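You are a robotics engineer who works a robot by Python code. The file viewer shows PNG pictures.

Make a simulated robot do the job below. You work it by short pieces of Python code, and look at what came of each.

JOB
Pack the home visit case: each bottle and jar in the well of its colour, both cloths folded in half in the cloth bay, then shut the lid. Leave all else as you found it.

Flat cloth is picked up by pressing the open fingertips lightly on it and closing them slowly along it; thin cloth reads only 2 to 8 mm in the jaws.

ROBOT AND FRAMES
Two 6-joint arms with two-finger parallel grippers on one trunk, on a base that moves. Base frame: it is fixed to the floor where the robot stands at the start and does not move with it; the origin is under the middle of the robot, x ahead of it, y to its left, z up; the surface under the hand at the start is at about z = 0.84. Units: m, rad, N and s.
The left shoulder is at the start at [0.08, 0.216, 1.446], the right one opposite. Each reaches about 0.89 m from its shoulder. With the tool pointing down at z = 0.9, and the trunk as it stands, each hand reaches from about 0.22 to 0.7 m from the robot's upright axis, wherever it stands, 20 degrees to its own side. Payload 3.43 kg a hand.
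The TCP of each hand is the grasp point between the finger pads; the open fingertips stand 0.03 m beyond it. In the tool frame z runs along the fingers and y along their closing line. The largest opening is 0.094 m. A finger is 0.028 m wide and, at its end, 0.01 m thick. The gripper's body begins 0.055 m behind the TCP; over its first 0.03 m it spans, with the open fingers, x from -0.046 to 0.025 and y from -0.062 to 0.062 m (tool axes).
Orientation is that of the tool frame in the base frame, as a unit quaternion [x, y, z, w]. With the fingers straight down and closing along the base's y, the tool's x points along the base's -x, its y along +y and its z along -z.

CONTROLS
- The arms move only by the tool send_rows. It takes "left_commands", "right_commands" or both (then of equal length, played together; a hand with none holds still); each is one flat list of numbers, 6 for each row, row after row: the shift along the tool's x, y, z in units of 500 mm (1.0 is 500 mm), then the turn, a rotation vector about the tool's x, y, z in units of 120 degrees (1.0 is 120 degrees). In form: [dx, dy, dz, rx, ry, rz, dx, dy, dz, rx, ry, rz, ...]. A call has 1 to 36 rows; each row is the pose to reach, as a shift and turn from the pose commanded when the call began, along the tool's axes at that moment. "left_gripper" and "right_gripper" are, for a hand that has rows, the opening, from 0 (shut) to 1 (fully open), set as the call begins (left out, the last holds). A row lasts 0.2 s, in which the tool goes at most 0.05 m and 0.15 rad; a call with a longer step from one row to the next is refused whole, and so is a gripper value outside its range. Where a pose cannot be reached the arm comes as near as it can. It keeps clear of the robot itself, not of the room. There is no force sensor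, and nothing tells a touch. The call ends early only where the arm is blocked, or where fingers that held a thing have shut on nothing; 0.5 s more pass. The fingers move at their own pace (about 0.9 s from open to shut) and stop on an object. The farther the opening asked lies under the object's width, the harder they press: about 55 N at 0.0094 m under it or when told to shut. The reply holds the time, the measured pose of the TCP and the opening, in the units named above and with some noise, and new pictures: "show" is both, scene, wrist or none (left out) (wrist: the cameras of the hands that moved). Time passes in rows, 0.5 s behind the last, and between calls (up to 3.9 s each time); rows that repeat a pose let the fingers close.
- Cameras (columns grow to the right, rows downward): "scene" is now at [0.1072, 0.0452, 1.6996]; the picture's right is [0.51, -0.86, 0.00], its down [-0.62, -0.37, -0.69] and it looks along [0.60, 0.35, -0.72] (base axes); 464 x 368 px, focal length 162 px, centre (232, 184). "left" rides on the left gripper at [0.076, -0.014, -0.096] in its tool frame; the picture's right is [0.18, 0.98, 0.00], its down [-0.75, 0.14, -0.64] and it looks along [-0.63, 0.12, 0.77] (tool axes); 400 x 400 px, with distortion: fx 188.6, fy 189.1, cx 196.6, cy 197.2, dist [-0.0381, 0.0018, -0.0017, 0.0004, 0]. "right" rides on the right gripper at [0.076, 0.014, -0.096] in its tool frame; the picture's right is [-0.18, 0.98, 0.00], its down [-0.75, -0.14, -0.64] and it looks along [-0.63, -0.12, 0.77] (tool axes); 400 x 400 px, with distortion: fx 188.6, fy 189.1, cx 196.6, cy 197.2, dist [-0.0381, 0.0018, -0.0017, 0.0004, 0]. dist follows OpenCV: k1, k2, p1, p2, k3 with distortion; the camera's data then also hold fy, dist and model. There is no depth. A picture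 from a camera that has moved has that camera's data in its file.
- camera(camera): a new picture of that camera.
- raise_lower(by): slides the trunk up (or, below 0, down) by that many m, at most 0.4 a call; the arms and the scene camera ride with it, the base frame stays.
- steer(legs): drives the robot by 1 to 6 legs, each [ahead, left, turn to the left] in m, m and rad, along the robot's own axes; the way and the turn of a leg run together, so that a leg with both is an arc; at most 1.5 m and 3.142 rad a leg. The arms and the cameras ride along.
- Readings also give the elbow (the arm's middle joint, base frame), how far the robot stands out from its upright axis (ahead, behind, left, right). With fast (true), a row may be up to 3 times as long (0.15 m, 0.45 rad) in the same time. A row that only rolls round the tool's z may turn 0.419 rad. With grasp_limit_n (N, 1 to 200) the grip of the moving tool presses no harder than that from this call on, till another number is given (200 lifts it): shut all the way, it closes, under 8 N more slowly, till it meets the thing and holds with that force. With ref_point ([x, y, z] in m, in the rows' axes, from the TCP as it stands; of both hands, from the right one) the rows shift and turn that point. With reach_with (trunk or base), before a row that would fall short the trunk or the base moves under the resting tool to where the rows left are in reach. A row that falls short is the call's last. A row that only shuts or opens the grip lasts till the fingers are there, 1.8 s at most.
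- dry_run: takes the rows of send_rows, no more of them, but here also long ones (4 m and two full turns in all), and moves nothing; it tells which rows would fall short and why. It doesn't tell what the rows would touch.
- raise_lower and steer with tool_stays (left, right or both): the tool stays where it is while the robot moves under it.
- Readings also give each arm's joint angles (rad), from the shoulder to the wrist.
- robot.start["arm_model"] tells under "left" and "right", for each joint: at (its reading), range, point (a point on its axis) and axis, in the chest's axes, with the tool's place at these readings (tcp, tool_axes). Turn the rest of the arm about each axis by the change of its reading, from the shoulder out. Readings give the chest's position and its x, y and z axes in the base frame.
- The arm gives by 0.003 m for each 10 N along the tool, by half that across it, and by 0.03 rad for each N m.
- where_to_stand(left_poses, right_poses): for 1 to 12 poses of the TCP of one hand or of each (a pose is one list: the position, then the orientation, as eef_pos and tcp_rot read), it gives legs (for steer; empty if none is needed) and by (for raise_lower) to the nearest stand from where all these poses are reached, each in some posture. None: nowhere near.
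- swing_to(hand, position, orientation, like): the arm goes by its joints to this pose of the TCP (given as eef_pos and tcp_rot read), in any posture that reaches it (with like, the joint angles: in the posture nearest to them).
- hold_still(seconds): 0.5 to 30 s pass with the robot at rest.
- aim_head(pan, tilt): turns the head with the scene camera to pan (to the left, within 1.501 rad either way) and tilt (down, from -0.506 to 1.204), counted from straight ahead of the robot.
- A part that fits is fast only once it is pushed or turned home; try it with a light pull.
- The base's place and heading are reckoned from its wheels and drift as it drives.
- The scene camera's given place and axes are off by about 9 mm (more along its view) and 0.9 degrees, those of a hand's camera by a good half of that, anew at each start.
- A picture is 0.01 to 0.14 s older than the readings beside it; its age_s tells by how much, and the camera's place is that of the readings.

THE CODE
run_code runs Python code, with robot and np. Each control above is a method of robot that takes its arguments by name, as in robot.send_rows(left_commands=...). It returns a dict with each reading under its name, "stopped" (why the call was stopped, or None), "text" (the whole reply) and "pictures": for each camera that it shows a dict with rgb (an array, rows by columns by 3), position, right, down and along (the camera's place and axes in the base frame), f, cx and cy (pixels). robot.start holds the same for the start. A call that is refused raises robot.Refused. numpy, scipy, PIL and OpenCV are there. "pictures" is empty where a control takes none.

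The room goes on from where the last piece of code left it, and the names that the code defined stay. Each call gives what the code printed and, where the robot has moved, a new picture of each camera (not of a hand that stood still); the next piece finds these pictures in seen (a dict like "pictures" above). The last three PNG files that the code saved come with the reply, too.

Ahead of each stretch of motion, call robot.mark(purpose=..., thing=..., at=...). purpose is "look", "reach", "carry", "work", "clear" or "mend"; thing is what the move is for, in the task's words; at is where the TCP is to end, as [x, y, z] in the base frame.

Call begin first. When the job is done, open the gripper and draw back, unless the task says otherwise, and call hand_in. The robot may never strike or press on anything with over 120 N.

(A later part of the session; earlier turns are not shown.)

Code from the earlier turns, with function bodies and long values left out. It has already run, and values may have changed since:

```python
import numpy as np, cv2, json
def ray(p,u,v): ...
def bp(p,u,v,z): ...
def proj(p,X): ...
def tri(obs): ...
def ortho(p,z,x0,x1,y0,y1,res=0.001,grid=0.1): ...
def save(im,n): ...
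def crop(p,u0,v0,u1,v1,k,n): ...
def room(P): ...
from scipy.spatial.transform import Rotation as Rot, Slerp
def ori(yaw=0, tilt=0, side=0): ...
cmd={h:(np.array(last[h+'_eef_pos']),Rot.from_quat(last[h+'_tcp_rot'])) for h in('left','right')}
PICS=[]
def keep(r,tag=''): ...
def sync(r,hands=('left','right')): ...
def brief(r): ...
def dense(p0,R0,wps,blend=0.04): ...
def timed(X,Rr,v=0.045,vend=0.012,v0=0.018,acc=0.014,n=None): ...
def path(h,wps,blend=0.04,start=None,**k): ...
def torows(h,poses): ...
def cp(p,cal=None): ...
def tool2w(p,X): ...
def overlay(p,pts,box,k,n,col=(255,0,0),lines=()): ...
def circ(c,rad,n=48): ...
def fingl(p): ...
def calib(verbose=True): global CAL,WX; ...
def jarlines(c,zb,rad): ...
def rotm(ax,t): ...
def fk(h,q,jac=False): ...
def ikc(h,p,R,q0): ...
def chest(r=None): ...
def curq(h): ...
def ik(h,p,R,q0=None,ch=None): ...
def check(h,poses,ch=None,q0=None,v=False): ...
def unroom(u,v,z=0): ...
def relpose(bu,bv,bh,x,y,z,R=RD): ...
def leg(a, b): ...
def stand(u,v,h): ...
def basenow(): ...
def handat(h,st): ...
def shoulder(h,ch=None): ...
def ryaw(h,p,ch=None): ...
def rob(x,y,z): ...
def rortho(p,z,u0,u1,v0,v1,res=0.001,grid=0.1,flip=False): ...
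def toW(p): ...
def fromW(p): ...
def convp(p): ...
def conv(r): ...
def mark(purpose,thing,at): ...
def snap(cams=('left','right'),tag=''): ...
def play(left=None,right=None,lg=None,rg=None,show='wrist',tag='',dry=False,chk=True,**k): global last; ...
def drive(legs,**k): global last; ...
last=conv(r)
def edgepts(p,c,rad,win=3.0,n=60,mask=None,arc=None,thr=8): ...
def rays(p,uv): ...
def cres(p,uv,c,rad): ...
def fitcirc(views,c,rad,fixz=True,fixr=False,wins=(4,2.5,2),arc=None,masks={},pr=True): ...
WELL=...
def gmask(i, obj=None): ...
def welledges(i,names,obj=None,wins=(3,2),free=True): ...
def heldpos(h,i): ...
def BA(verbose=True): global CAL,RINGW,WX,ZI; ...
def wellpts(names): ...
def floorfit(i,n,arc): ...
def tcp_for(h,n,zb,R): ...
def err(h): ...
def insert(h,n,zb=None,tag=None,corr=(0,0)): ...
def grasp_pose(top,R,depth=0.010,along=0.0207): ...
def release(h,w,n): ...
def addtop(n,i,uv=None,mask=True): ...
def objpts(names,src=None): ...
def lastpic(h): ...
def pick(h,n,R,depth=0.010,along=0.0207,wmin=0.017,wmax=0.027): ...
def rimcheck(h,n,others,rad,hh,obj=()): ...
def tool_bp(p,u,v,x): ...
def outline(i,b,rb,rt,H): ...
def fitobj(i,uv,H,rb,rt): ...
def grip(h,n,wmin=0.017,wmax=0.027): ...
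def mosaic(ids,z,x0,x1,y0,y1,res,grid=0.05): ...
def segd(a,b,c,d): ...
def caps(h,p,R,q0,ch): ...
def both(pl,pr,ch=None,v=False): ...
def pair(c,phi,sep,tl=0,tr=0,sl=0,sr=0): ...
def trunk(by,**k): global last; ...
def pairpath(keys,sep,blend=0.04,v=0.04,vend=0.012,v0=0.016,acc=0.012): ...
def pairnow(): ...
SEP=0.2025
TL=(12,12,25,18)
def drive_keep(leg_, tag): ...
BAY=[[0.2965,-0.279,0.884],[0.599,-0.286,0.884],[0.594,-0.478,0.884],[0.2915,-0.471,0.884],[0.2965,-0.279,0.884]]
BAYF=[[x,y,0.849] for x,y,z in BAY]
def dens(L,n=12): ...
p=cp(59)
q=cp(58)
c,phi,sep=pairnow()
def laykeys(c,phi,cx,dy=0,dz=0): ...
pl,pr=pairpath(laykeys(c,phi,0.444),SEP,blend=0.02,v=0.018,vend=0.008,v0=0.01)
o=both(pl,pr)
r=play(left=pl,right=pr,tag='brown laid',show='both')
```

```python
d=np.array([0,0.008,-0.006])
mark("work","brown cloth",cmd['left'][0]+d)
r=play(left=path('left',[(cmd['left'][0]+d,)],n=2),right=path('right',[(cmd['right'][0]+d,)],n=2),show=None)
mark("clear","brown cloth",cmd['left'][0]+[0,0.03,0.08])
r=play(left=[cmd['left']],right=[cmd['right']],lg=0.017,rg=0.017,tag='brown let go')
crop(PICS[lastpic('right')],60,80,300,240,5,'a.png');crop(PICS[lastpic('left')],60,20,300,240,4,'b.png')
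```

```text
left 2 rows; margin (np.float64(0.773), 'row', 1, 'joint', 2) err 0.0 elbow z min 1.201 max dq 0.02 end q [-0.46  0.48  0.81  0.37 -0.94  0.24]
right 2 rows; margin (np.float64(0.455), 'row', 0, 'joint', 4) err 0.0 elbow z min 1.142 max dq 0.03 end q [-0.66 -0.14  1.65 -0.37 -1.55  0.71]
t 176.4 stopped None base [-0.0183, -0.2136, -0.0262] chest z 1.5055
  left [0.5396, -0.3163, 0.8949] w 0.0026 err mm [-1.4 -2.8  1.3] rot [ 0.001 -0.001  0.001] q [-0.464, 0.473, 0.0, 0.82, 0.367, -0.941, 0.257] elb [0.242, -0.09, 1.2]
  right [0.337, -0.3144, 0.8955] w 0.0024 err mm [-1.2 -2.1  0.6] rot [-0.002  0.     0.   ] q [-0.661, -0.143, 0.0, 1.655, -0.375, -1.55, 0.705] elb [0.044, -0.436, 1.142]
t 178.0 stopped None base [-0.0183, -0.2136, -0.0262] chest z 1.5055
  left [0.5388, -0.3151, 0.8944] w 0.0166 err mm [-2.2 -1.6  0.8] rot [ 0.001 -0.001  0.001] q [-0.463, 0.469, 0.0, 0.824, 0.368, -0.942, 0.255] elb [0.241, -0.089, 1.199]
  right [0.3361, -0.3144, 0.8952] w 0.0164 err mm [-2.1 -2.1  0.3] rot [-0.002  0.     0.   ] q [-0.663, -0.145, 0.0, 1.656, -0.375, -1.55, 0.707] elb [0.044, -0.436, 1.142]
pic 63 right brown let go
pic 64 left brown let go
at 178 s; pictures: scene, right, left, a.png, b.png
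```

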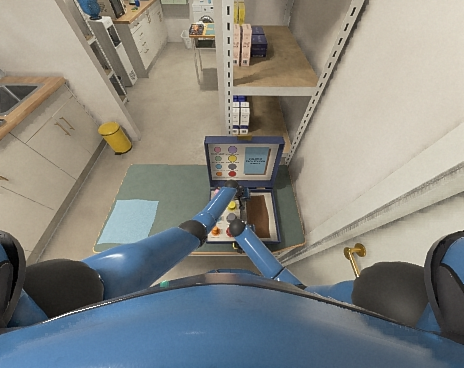

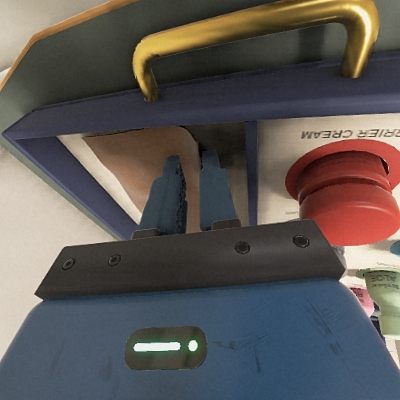

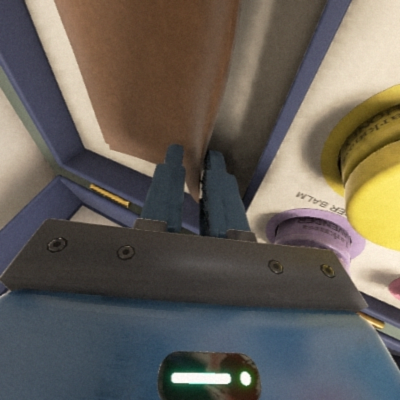

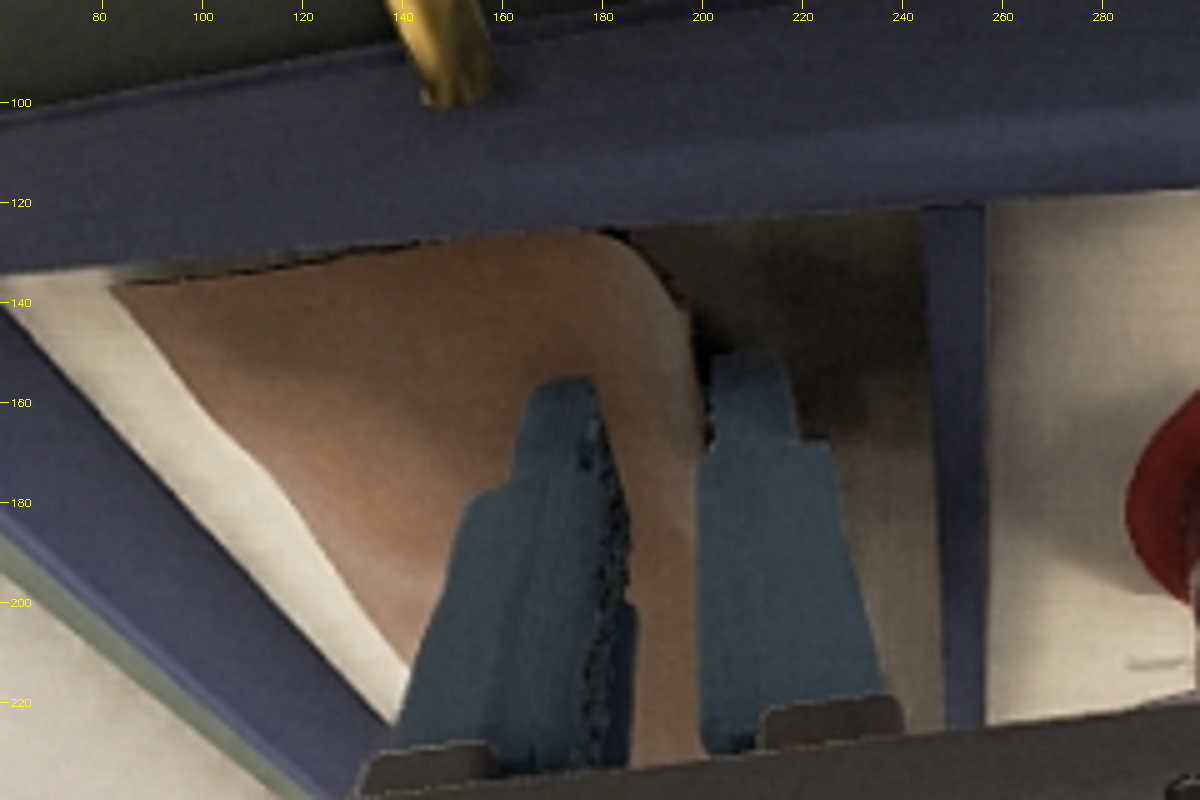

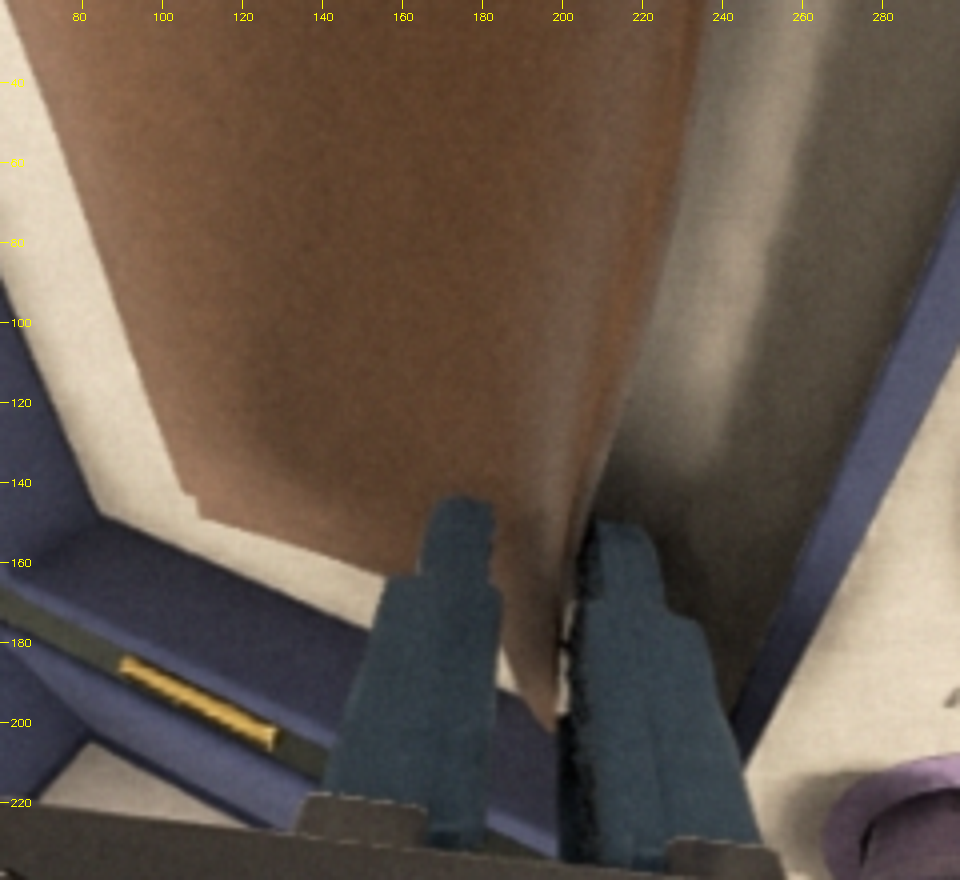

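```python
def back(h,d1=0.04,up=0.075):
    p,R=cmd[h];a=p-R.apply([0,0,d1]);return path(h,[(a,),(a+[0,0.01,up],)],blend=0.02,v0=0.01,acc=0.008,n=8)
r=play(left=back('left'),right=back('right'),tag='brown in bay',show='both')
crop(PICS[lastpic('right')],0,0,400,290,3,'a.png');crop(PICS[lastpic('left')],0,0,400,290,3,'b.png')
save(mosaic([lastpic('left'),lastpic('right')],0.853,0.27,0.63,-0.52,-0.22,0.0004),'c.png')
```

```text
left 8 rows; margin (np.float64(0.649), 'row', 7, 'joint', 4) err 0.0 elbow z min 1.176 max dq 0.12 end q [-0.41  0.34  1.38  0.32 -1.36  0.36]
right 8 rows; margin (np.float64(0.104), 'row', 7, 'joint', 4) err 0.0 elbow z min 1.141 max dq 0.07 end q [-0.74 -0.11  1.98 -0.39 -1.9   0.64]
t 180.0 stopped None base [-0.0183, -0.2136, -0.0262] chest z 1.5055
  left [0.5315, -0.2877, 1.0051] w 0.0166 err mm [-2.3 -1.3  1. ] rot [ 0.001 -0.001  0.001] q [-0.419, 0.333, 0.0, 1.391, 0.318, -1.363, 0.368] elb [0.206, -0.062, 1.175]
  right [0.3288, -0.2913, 1.0073] w 0.0164 err mm [-1.7 -1.5  0.2] rot [-0.002  0.     0.   ] q [-0.737, -0.12, 0.0, 1.984, -0.394, -1.904, 0.642] elb [0.051, -0.431, 1.141]
pic 65 scene brown in bay
pic 66 right brown in bay
pic 67 left brown in bay
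at 180 s; pictures: scene, right, left, a.png, b.png, c.png
```

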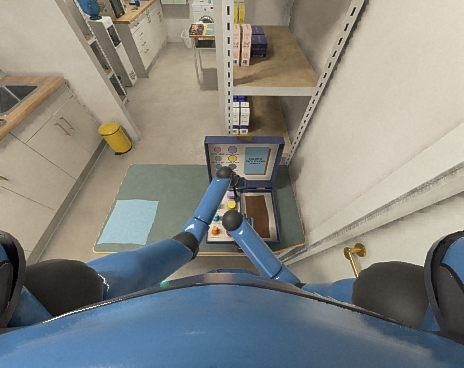

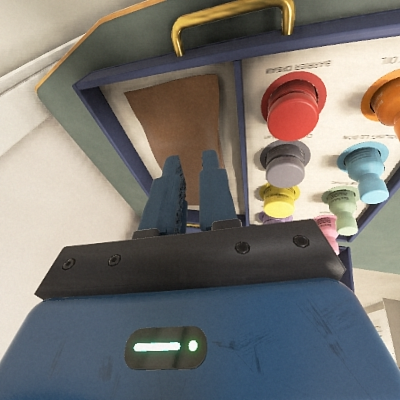

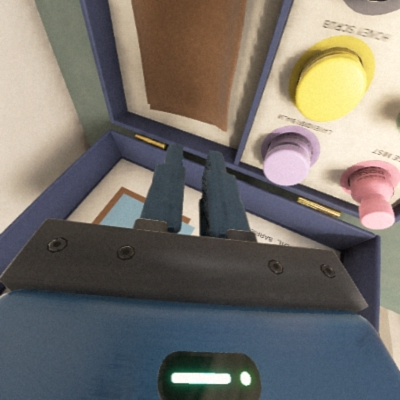

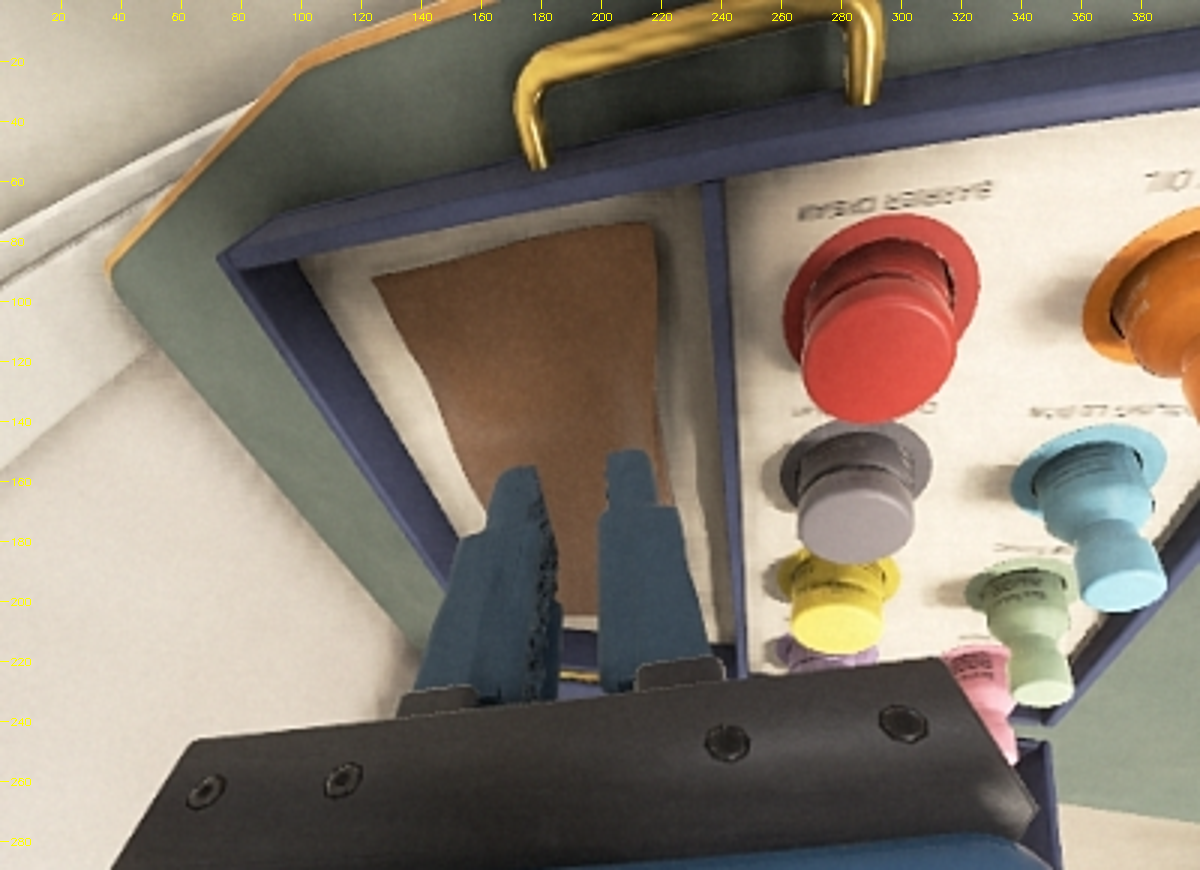

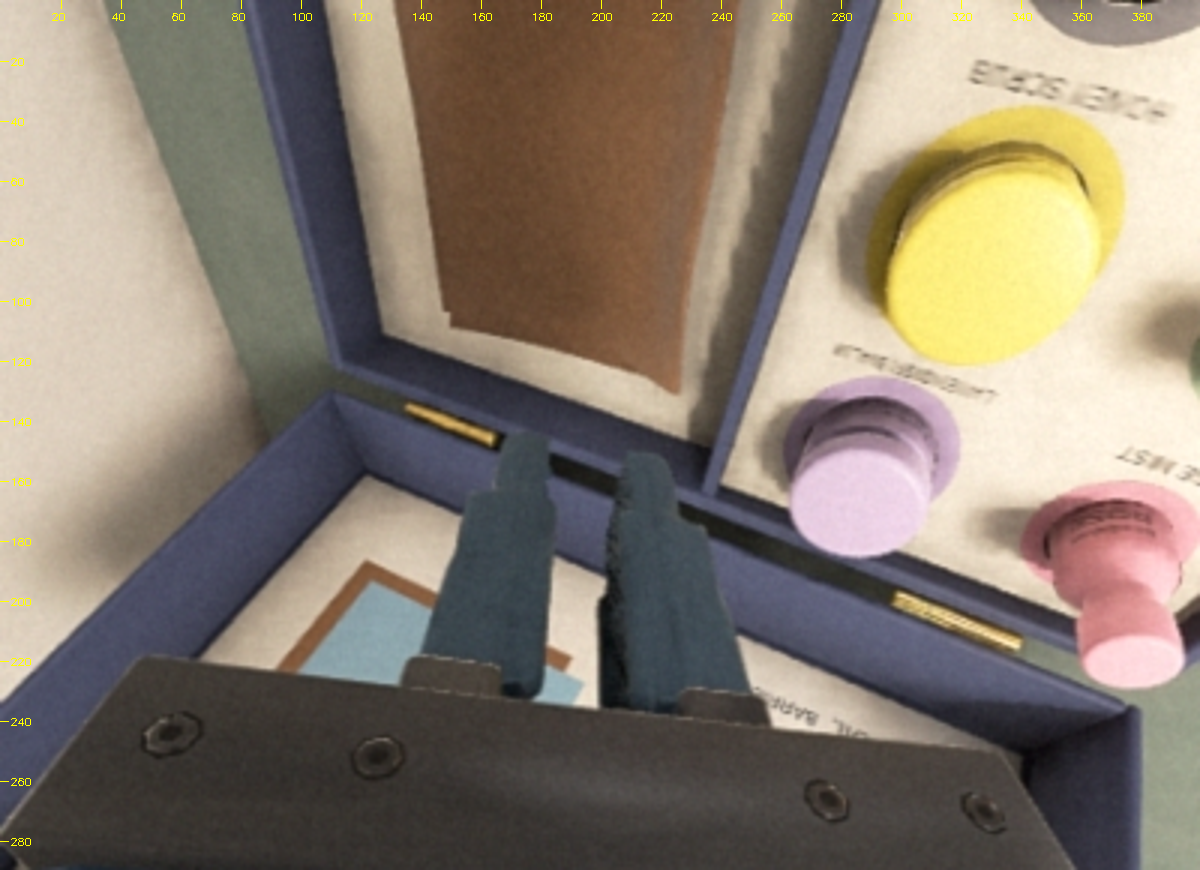

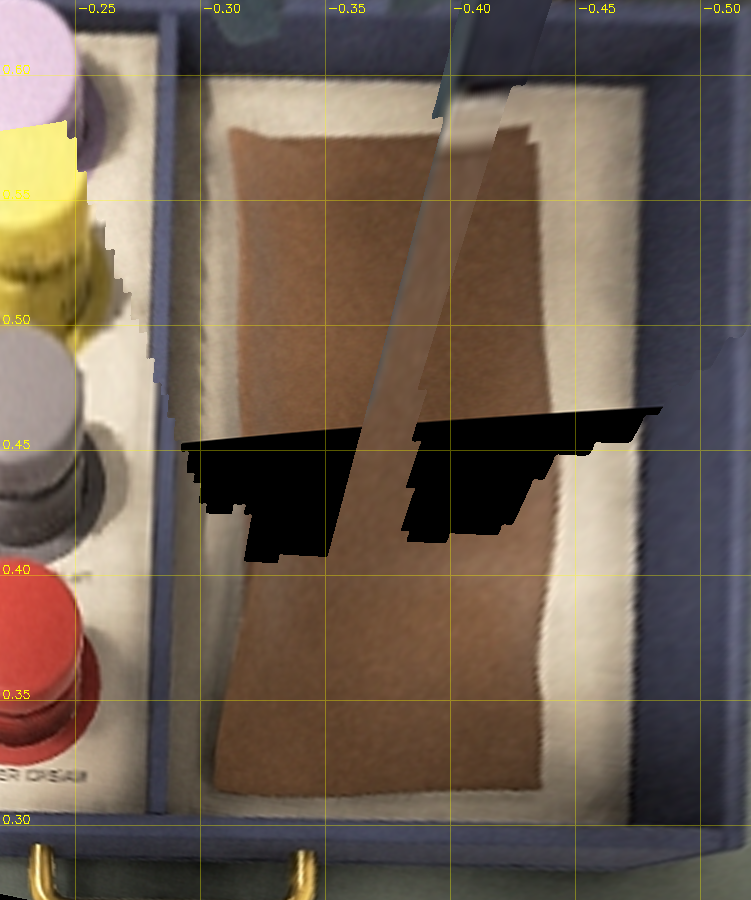

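```python
c,phi,sep=pairnow();print(c,phi,sep)
keys=[(*c,phi,*TL),(0.425,-0.15,0.975,42,6,6,12,9),(0.4185,-0.0105,0.962,87.8,0,0,0,0)]
pl,pr=pairpath(keys,0.203,v=0.042)
o=both(pl,pr);assert o[:,0].min()>0.015
mark("reach","blue cloth",[0.432,0.455,0.868])
r=play(left=pl,right=pr,lg=0.05,rg=0.05,show=None)
r=drive_keep([0,0.364,0],'over blue cloth')
save(mosaic([lastpic('left'),lastpic('right')],0.841,0.25,0.62,0.18,0.54,0.0004),'c.png')
save(ortho(cp(lastpic('left')),0.841,0.25,0.62,0.18,0.54,0.0004,0.05),'b.png')
```

```text
[ 0.43771461 -0.29919584  0.97833553] -0.016869721663842967 0.20293058816978152
rows 17 min gap 0.024 at 0, margin 0.126 at 0, err 0.0000
left 17 rows; margin (np.float64(0.156), 'row', 16, 'joint', 4) err 0.0 elbow z min 1.145 max dq 0.08 end q [ 0.27  0.04  1.81  0.   -1.85  1.29]
right 17 rows; margin (np.float64(0.126), 'row', 0, 'joint', 4) err 0.0 elbow z min 1.141 max dq 0.11 end q [-0.75  0.35  1.4   0.   -1.75 -0.81]
t 183.9 stopped None base [-0.0183, -0.2136, -0.0262] chest z 1.5055
  left [0.4192, 0.0889, 0.9934] w 0.0496 err mm [-3.2 -2.   1.4] rot [0.002 0.001 0.   ] q [0.264, 0.026, 0.0, 1.831, -0.003, -1.859, 1.295] elb [0.113, 0.015, 1.144]
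  right [0.413, -0.1136, 0.9924] w 0.0496 err mm [-1.6 -1.7  0.4] rot [0.    0.003 0.   ] q [-0.747, 0.342, 0.0, 1.41, 0.002, -1.754, -0.812] elb [0.174, -0.325, 1.177]
t 186.8 stopped None base [-0.004, 0.1564, -0.0322] chest z 1.5055
  left [0.4326, 0.4512, 0.9944] w 0.0496 err mm [0. 0. 0.] rot [0. 0. 0.] q [0.264, 0.026, 0.0, 1.833, -0.003, -1.859, 1.293] elb [0.126, 0.38, 1.144]
  right [0.4249, 0.2481, 0.9925] w 0.0496 err mm [0. 0. 0.] rot [0. 0. 0.] q [-0.747, 0.34, 0.0, 1.412, 0.002, -1.754, -0.81] elb [0.184, 0.04, 1.177]
pic 68 scene drive
t 186.8 stopped None base [-0.004, 0.1564, -0.0322] chest z 1.5055
  left [0.4326, 0.4512, 0.9944] w 0.0496 err mm [-3.  -0.8  2.4] rot [ 0.006  0.002 -0.001] q [0.264, 0.026, 0.0, 1.833, -0.003, -1.859, 1.293] elb [0.126, 0.38, 1.144]
  right [0.4249, 0.2481, 0.9925] w 0.0496 err mm [-1.7 -1.1  0.5] rot [ 0.002  0.004 -0.004] q [-0.747, 0.34, 0.0, 1.412, 0.002, -1.754, -0.81] elb [0.184, 0.04, 1.177]
pic 69 left over blue cloth
pic 70 right over blue cloth
at 187 s; pictures: scene, right, left, c.png, b.png
```

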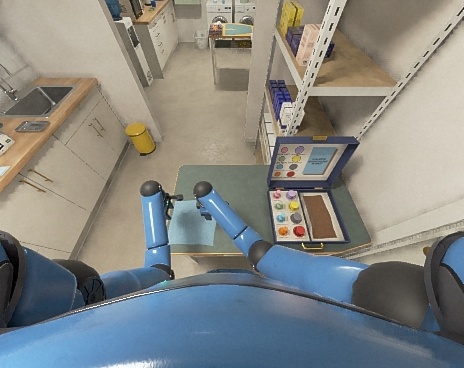

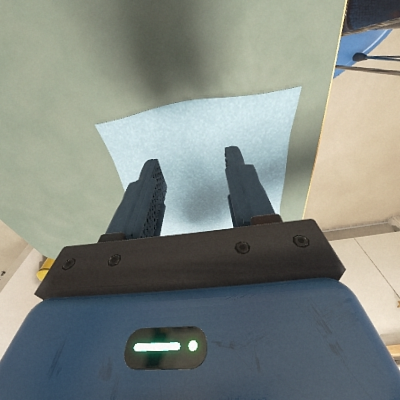

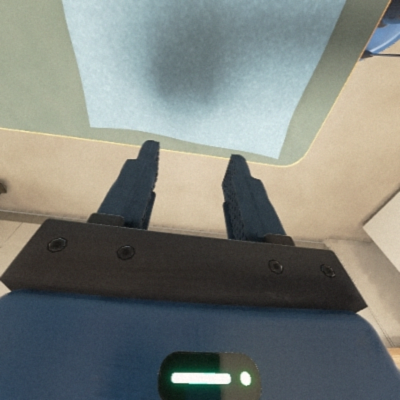

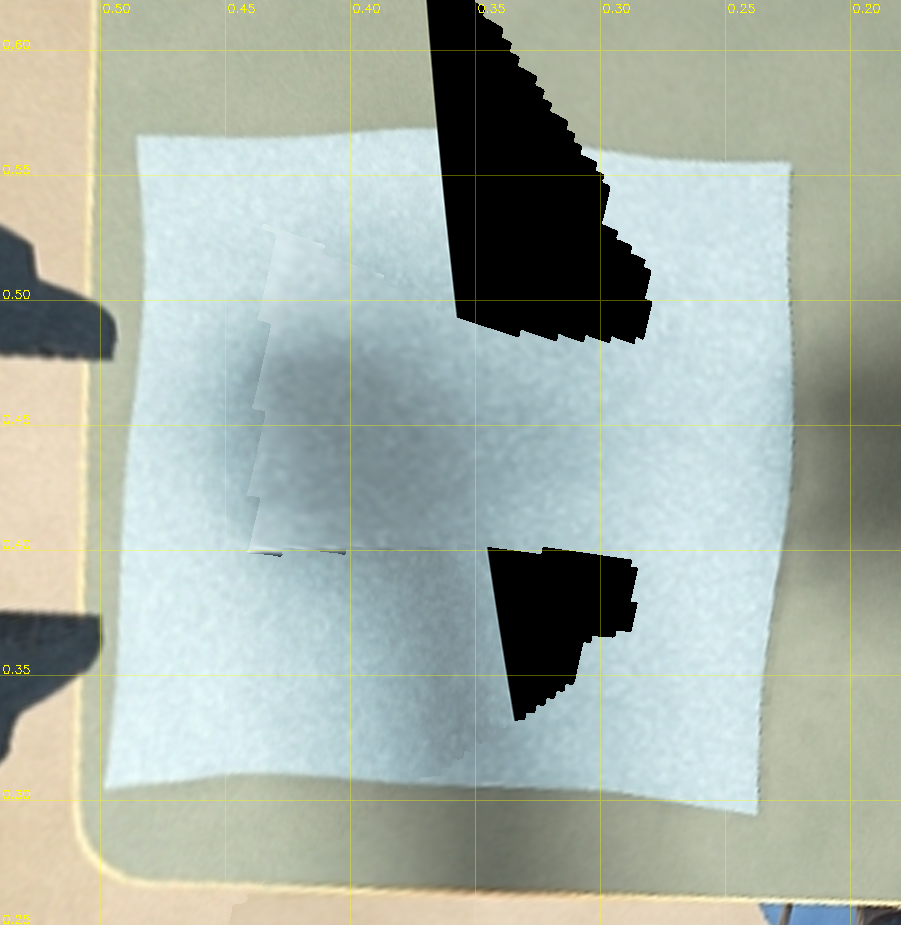

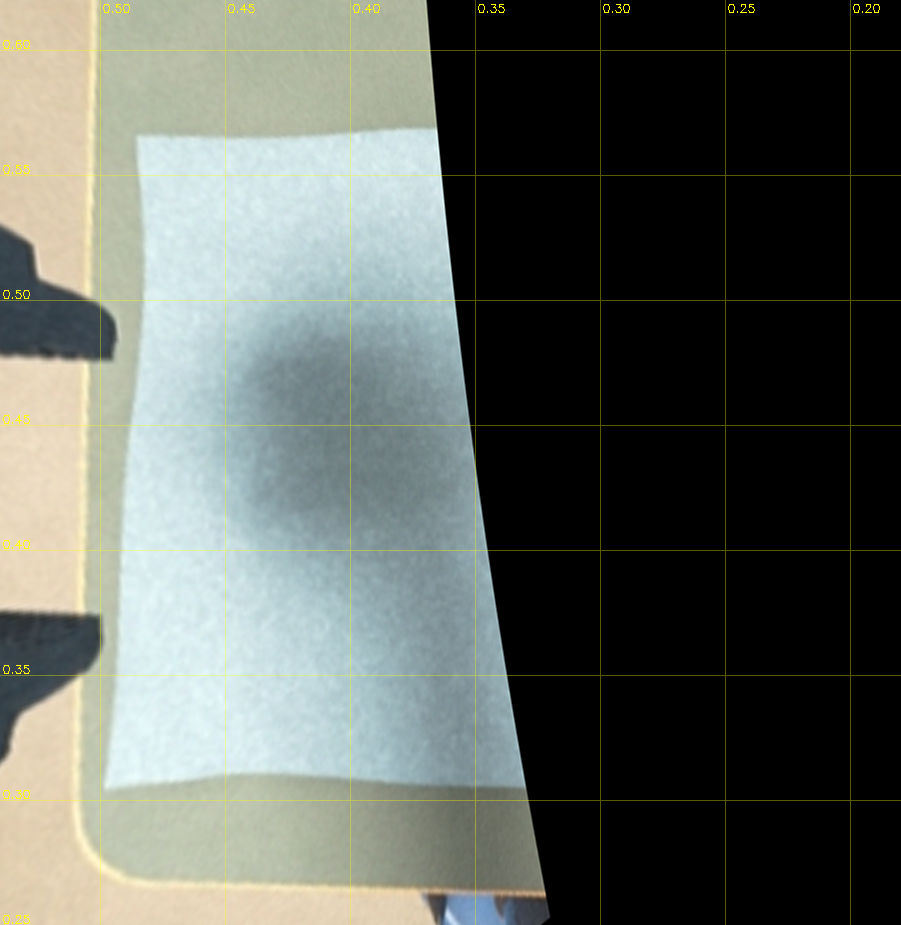

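```python
for h in cmd: cmd[h]=(np.array(last[h+'_eef_pos'])-[-0.001,0,0.0008],Rot.from_quat(last[h+'_tcp_rot']))
Rc=ori(87.3);BL=np.array([0.438,0.459,0]);BR=np.array([0.428,0.254,0])
pl=path('left',[(BL+[0,0,0.90],Rc),(BL+[0,0,0.868],Rc)],vend=0.003,acc=0.009,n=8);pr=path('right',[(BR+[0,0,0.90],Rc),(BR+[0,0,0.868],Rc)],vend=0.003,acc=0.009,n=8)
print([round(p[2],4) for p,R in pl])
mark("reach","blue cloth",BL+[0,0,0.868])
r=play(left=pl,right=pr,tag='press blue')
```

```text
[np.float64(0.98), np.float64(0.9588), np.float64(0.9329), np.float64(0.9109), np.float64(0.8934), np.float64(0.8804), np.float64(0.8719), np.float64(0.868)]
left 8 rows; margin (np.float64(0.194), 'row', 0, 'joint', 4) err 0.0 elbow z min 1.145 max dq 0.08 end q [ 0.28  0.06  1.4   0.   -1.46  1.27]
right 8 rows; margin (np.float64(0.299), 'row', 0, 'joint', 4) err 0.0 elbow z min 1.177 max dq 0.1 end q [-0.75  0.43  0.88 -0.   -1.31 -0.8 ]
t 188.8 stopped None base [-0.0058, 0.16, -0.0322] chest z 1.5058
  left [0.4369, 0.4609, 0.8719] w 0.0496 err mm [-1.1  1.9  3.9] rot [ 0.001 -0.004  0.002] q [0.283, 0.054, 0.0, 1.412, 0.0, -1.464, 1.276] elb [0.135, 0.385, 1.146]
  right [0.4271, 0.256, 0.8715] w 0.0496 err mm [-0.9  2.   3.5] rot [0.    0.003 0.002] q [-0.752, 0.428, 0.0, 0.89, 0.002, -1.319, -0.806] elb [0.204, 0.06, 1.191]
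pic 71 right press blue
pic 72 left press blue
at 189 s; pictures: scene, right, left
```

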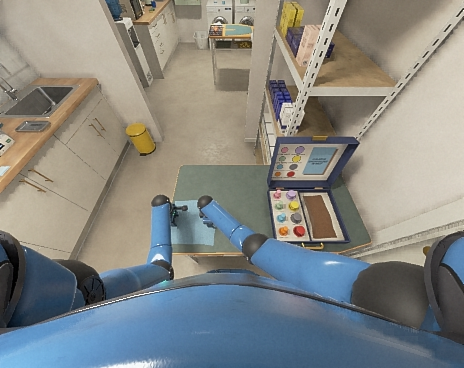

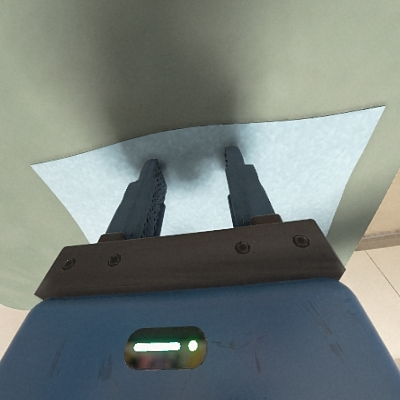

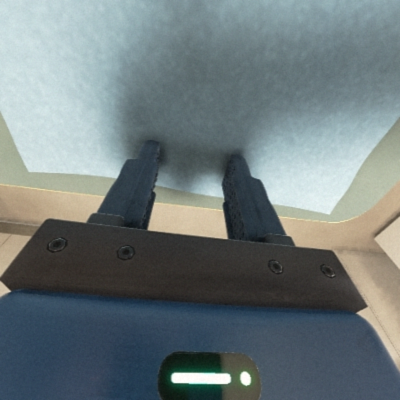

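```python
mark("work","blue cloth",BL+[0,0,0.872])
r=play(left=[cmd['left']],right=[cmd['right']],lg=0,rg=0,grasp_limit_n=7.5,tag='pinch blue')
save(ortho(cp(lastpic('left')),0.841,0.25,0.62,0.18,0.54,0.0005,0.05),'a.png');save(ortho(cp(lastpic('right')),0.841,0.25,0.62,0.18,0.54,0.0005,0.05),'b.png')
```

```text
t 193.0 stopped None base [-0.0057, 0.1601, -0.0322] chest z 1.5055
  left [0.4367, 0.4615, 0.8718] w 0.0024 err mm [-1.3  2.5  3.8] rot [-0.002 -0.007  0.002] q [0.286, 0.051, 0.0, 1.417, 0.005, -1.463, 1.271] elb [0.134, 0.384, 1.146]
  right [0.4269, 0.2565, 0.8715] w 0.0022 err mm [-1.1  2.5  3.5] rot [-0.    -0.     0.002] q [-0.754, 0.424, 0.0, 0.895, 0.0, -1.321, -0.805] elb [0.204, 0.06, 1.191]
pic 73 right pinch blue
pic 74 left pinch blue
at 193 s; pictures: scene, right, left, a.png, b.png
```

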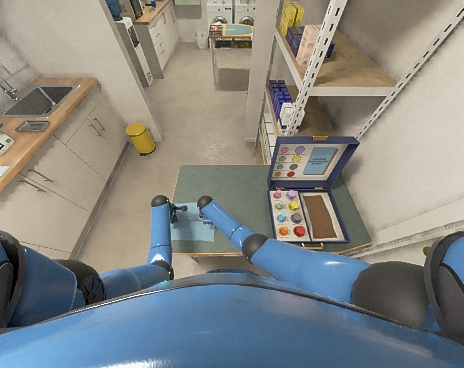

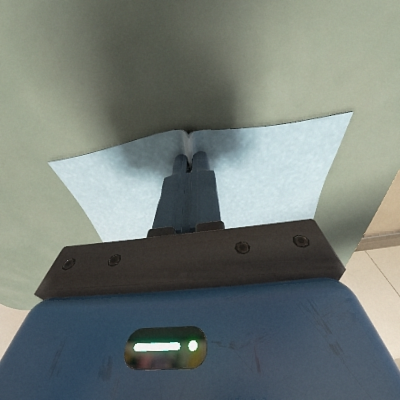

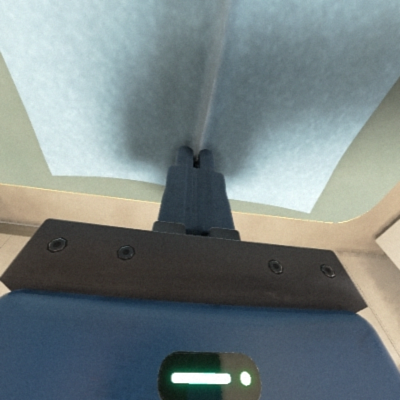

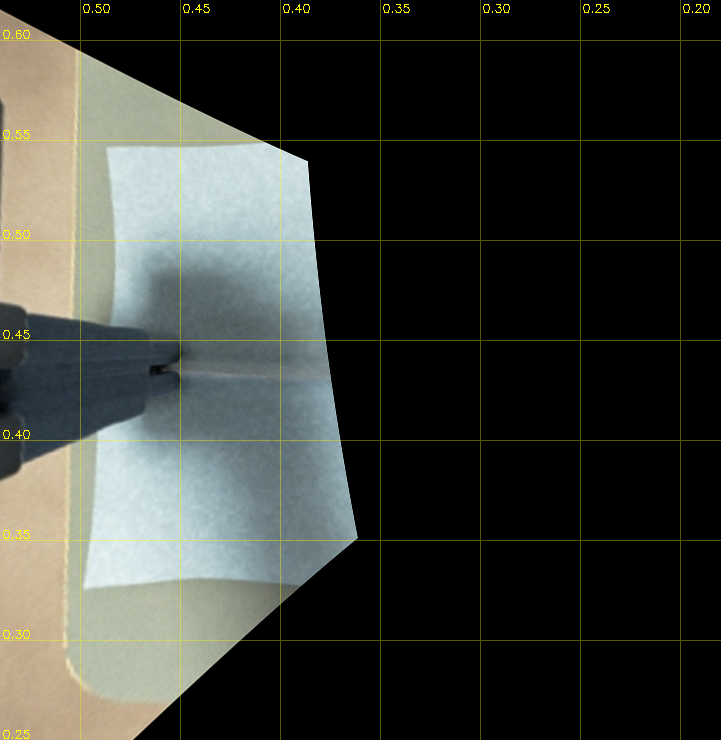

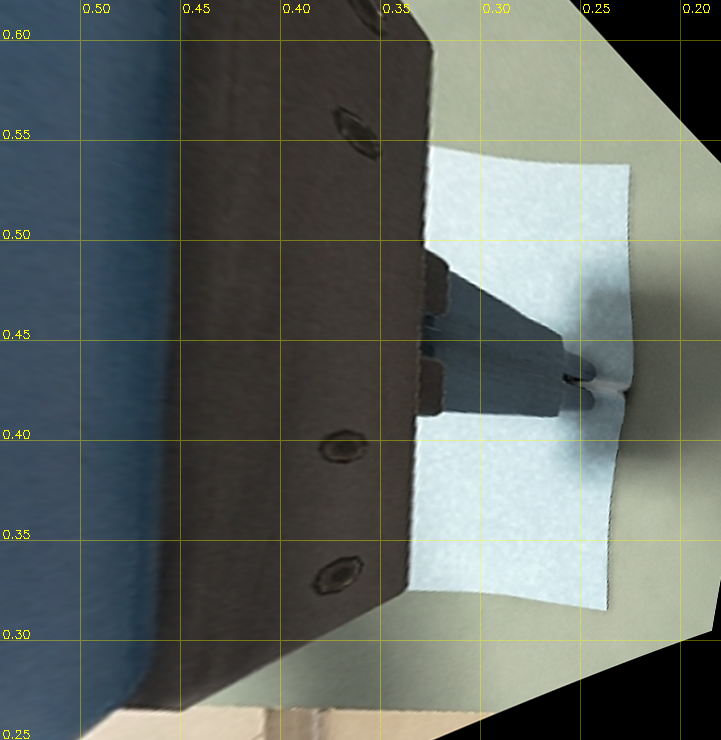

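```python
c,phi,sep=pairnow();print(c,phi,sep)
keys=[(*c,phi,0,0,0,0),(c[0],c[1],0.975,phi,0,0,3,3),(0.445,0.24,1.04,58,6,7,18,14),(0.456,-0.069,1.055,-1.3,*TL)]
pl,pr=pairpath(keys,SEP,v0=0.012,acc=0.008)
o=both(pl,pr);assert o[:,0].min()>0.015
mark("carry","blue cloth",[0.55,-0.433,1.082])
r=play(left=pl,right=pr,lg=0,rg=0,grasp_limit_n=20,tag='blue hanging')
assert min(r['left_width'],r['right_width'])>0.0012
crop(PICS[lastpic('right')],0,0,400,290,3,'a.png')
```

```text
[0.433  0.3565 0.838 ] 87.20729763428672 0.20524375751773793
rows 23 min gap 0.038 at 3, margin 0.036 at 22, err 0.0000
left 23 rows; margin (np.float64(0.183), 'row', 5, 'joint', 4) err 0.0 elbow z min 1.144 max dq 0.12 end q [-0.63  0.6   1.19  0.23 -1.38  0.6 ]
right 23 rows; margin (np.float64(0.036), 'row', 22, 'joint', 4) err 0.0 elbow z min 1.141 max dq 0.18 end q [-0.31 -0.2   2.31 -0.39 -1.97  0.15]
t 198.0 stopped None base [-0.0058, 0.1601, -0.0322] chest z 1.5055
  left [0.5508, -0.0567, 1.0834] w 0.0024 err mm [-1.1  1.8  1.8] rot [-0.005  0.005  0.003] q [-0.628, 0.592, 0.0, 1.22, 0.237, -1.389, 0.604] elb [0.264, 0.227, 1.226]
  right [0.3485, -0.0554, 1.0836] w 0.0024 err mm [-0.6  1.9  0.7] rot [-0.     0.003  0.006] q [-0.312, -0.208, 0.0, 2.318, -0.394, -1.977, 0.148] elb [0.029, -0.072, 1.143]
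pic 75 right blue hanging
pic 76 left blue hanging
at 198 s; pictures: scene, right, left, a.png
```

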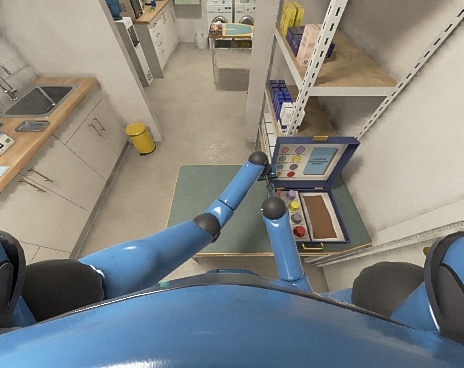

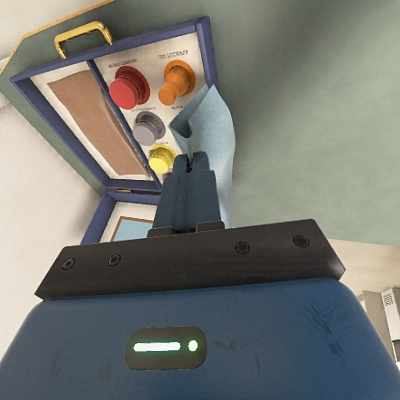

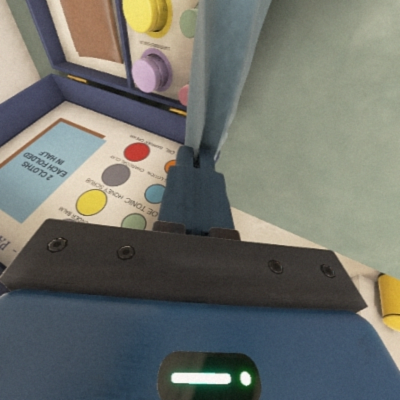

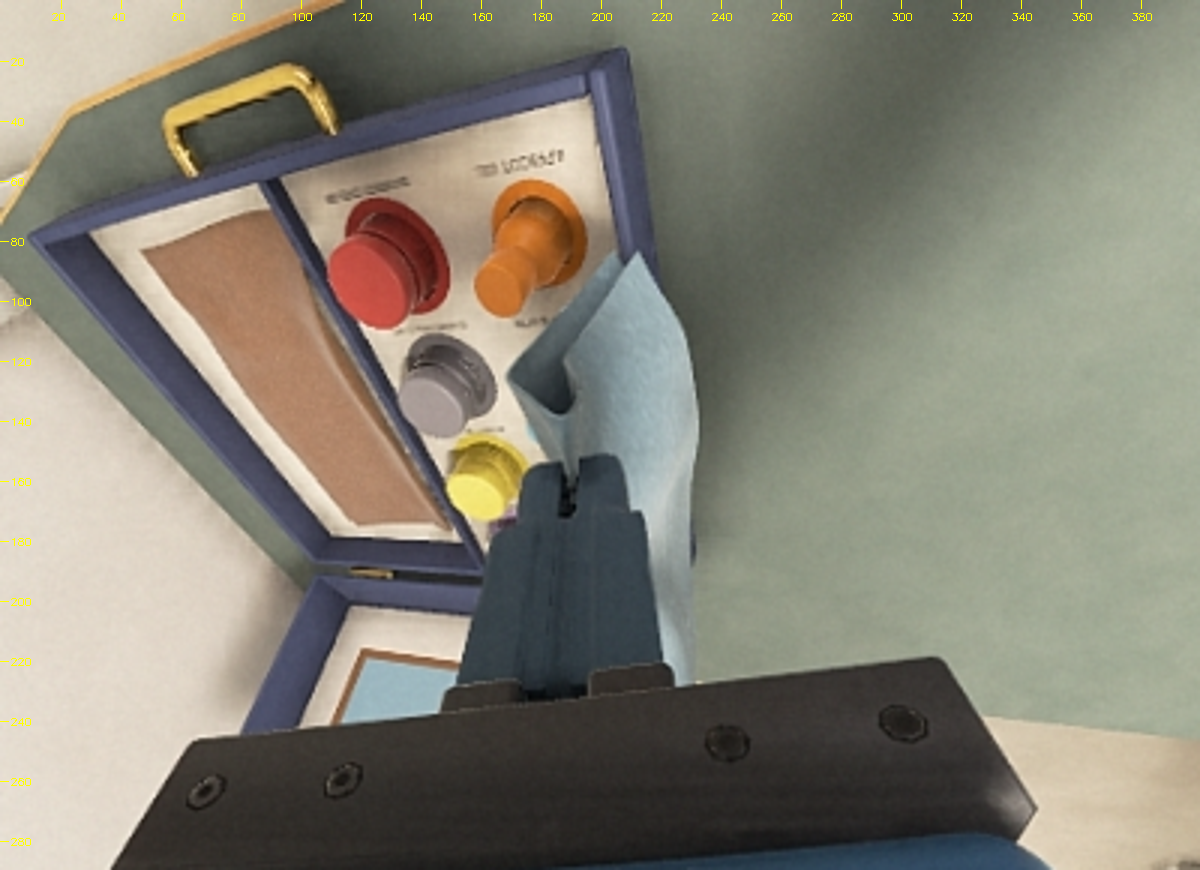

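```python
r=drive_keep([0,-0.366,0],'blue over bay')
i=lastpic('right');p=cp(i)
overlay(p,wellpts(['lilac','yellow','grey']),(0,0,400,290),3,'a.png',lines=[dens(BAY),dens(BAYF)])
print(pairnow())
for z in(0.94,0.945):print(z,bp(p,204.5,83,z).round(4),bp(p,212,84,z).round(4),bp(p,232,140,z).round(4))
```

```text
t 202.4 stopped None base [-0.0157, -0.2114, -0.0332] chest z 1.5055
  left [0.5398, -0.4215, 1.0837] w 0.0024 err mm [0. 0. 0.] rot [0. 0. 0.] q [-0.628, 0.59, 0.0, 1.222, 0.237, -1.389, 0.604] elb [0.252, -0.141, 1.225]
  right [0.3377, -0.4212, 1.0842] w 0.0024 err mm [0. 0. 0.] rot [0. 0. 0.] q [-0.314, -0.206, 0.0, 2.318, -0.394, -1.977, 0.147] elb [0.019, -0.44, 1.143]
pic 77 scene drive
t 202.4 stopped None base [-0.0157, -0.2114, -0.0332] chest z 1.5055
  left [0.5398, -0.4215, 1.0837] w 0.0024 err mm [-0.9  1.7  2.1] rot [-0.007  0.003  0.004] q [-0.628, 0.59, 0.0, 1.222, 0.237, -1.389, 0.604] elb [0.252, -0.141, 1.225]
  right [0.3377, -0.4212, 1.0842] w 0.0024 err mm [-0.2  1.2  1.3] rot [-0.001  0.002  0.006] q [-0.314, -0.206, 0.0, 2.318, -0.394, -1.977, 0.147] elb [0.019, -0.44, 1.143]
pic 78 left blue over bay
pic 79 right blue over bay
(array([ 0.4448559 , -0.43386462,  1.055     ]), np.float64(-1.184129840213262), np.float64(0.20249999999999993))
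0.94 [ 0.3259 -0.4505  0.94  ] [ 0.3281 -0.4424  0.94  ] [ 0.4019 -0.4288  0.94  ]
0.945 [ 0.3241 -0.4488  0.945 ] [ 0.3263 -0.4409  0.945 ] [ 0.3983 -0.4276  0.945 ]
at 203 s; pictures: scene, right, left, a.png
```

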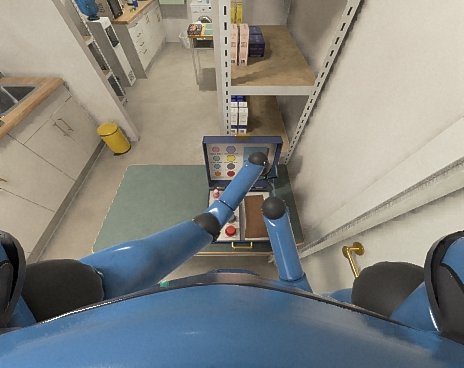

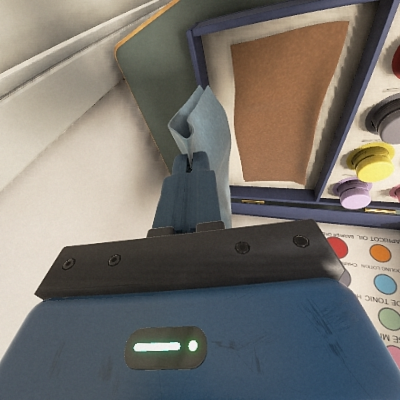

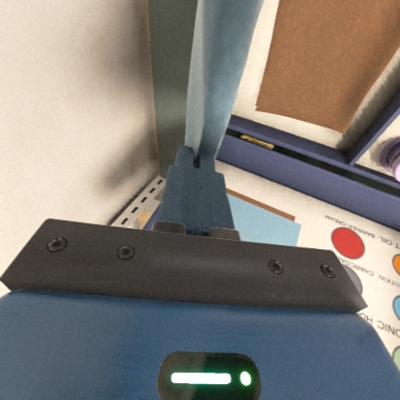

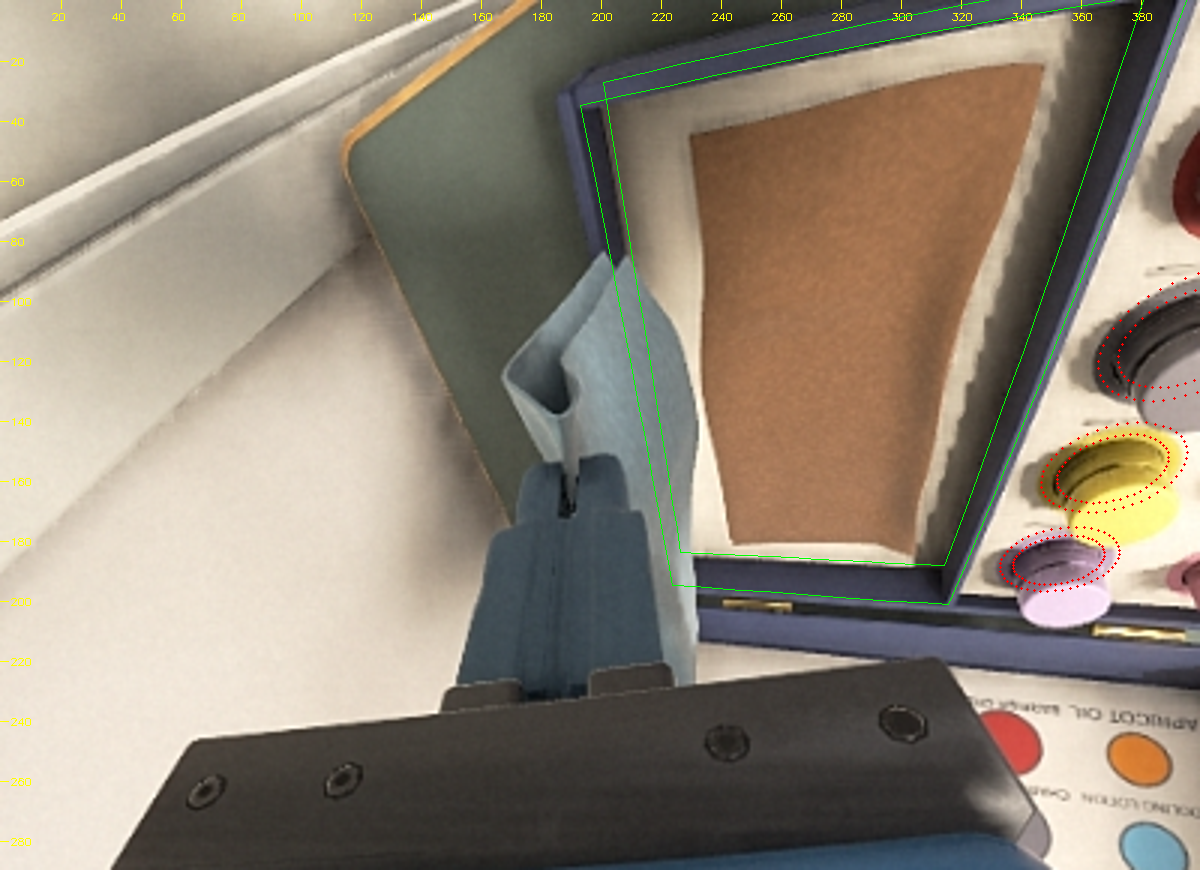

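```python
print('far fold corner',tri([(cp(67),226,130.5),(cp(79),304,184.5),(cp(78),342,133),(cp(75),149.5,176)]))
print('near fold corner',tri([(cp(66),216.5,74.5),(cp(79),346.5,21)]))
c,phi,sep=pairnow()
K=[(*c,phi,*TL)]
for y,z in[(-0.438,1.01),(-0.438,0.974),(-0.418,0.952),(-0.379,0.918),(-0.346,0.890),(-0.326,0.876)]:
    K.append((0.4455+0.023*(y+0.38),y,z,-1.3,*TL))
pl,pr=pairpath(K,SEP,blend=0.02,v=0.018,vend=0.008,v0=0.01)
o=both(pl,pr);assert o[:,0].min()>0.015
mark("work","blue cloth",pl[-1][0])
r=play(left=pl,right=pr,tag='blue laid',show='both')
crop(PICS[lastpic('right')],0,60,300,260,4,'a.png');crop(PICS[lastpic('left')],0,0,400,290,3,'b.png')
crop(r['pictures']['scene'],190,150,310,270,8,'c.png')
```

```text
far fold corner (array([ 0.5719305 , -0.30981085,  0.86336186]), [array([-0.9, -0. ]), array([ 0.7, -0.1]), array([-0.2, -2.5]), array([0.7, 1. ])])
near fold corner (array([ 0.31620514, -0.30624999,  0.85031543]), [array([0.1, 0.5]), array([ 0. , -0.6])])
rows 14 min gap 0.022 at 13, margin 0.076 at 0, err 0.0000
left 14 rows; margin (np.float64(0.662), 'row', 0, 'joint', 4) err 0.0 elbow z min 1.199 max dq 0.06 end q [-0.46  0.47  0.85  0.36 -0.97  0.26]
right 14 rows; margin (np.float64(0.076), 'row', 0, 'joint', 4) err 0.0 elbow z min 1.142 max dq 0.06 end q [-0.66 -0.14  1.68 -0.37 -1.57  0.69]
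t 206.1 stopped None base [-0.0224, -0.2072, -0.0322] chest z 1.5055
  left [0.5405, -0.3169, 0.9038] w 0.0024 err mm [-2.1 -1.4  1.2] rot [-0.007  0.003  0.004] q [-0.454, 0.454, 0.0, 0.88, 0.368, -0.981, 0.271] elb [0.238, -0.088, 1.196]
  right [0.3386, -0.3161, 0.9043] w 0.0024 err mm [-1.2 -1.8  0.4] rot [-0.003  0.004  0.008] q [-0.661, -0.14, 0.0, 1.681, -0.374, -1.573, 0.682] elb [0.043, -0.438, 1.142]
pic 80 scene blue laid
pic 81 right blue laid
pic 82 left blue laid
at 206 s; pictures: scene, right, left, a.png, b.png, c.png
```

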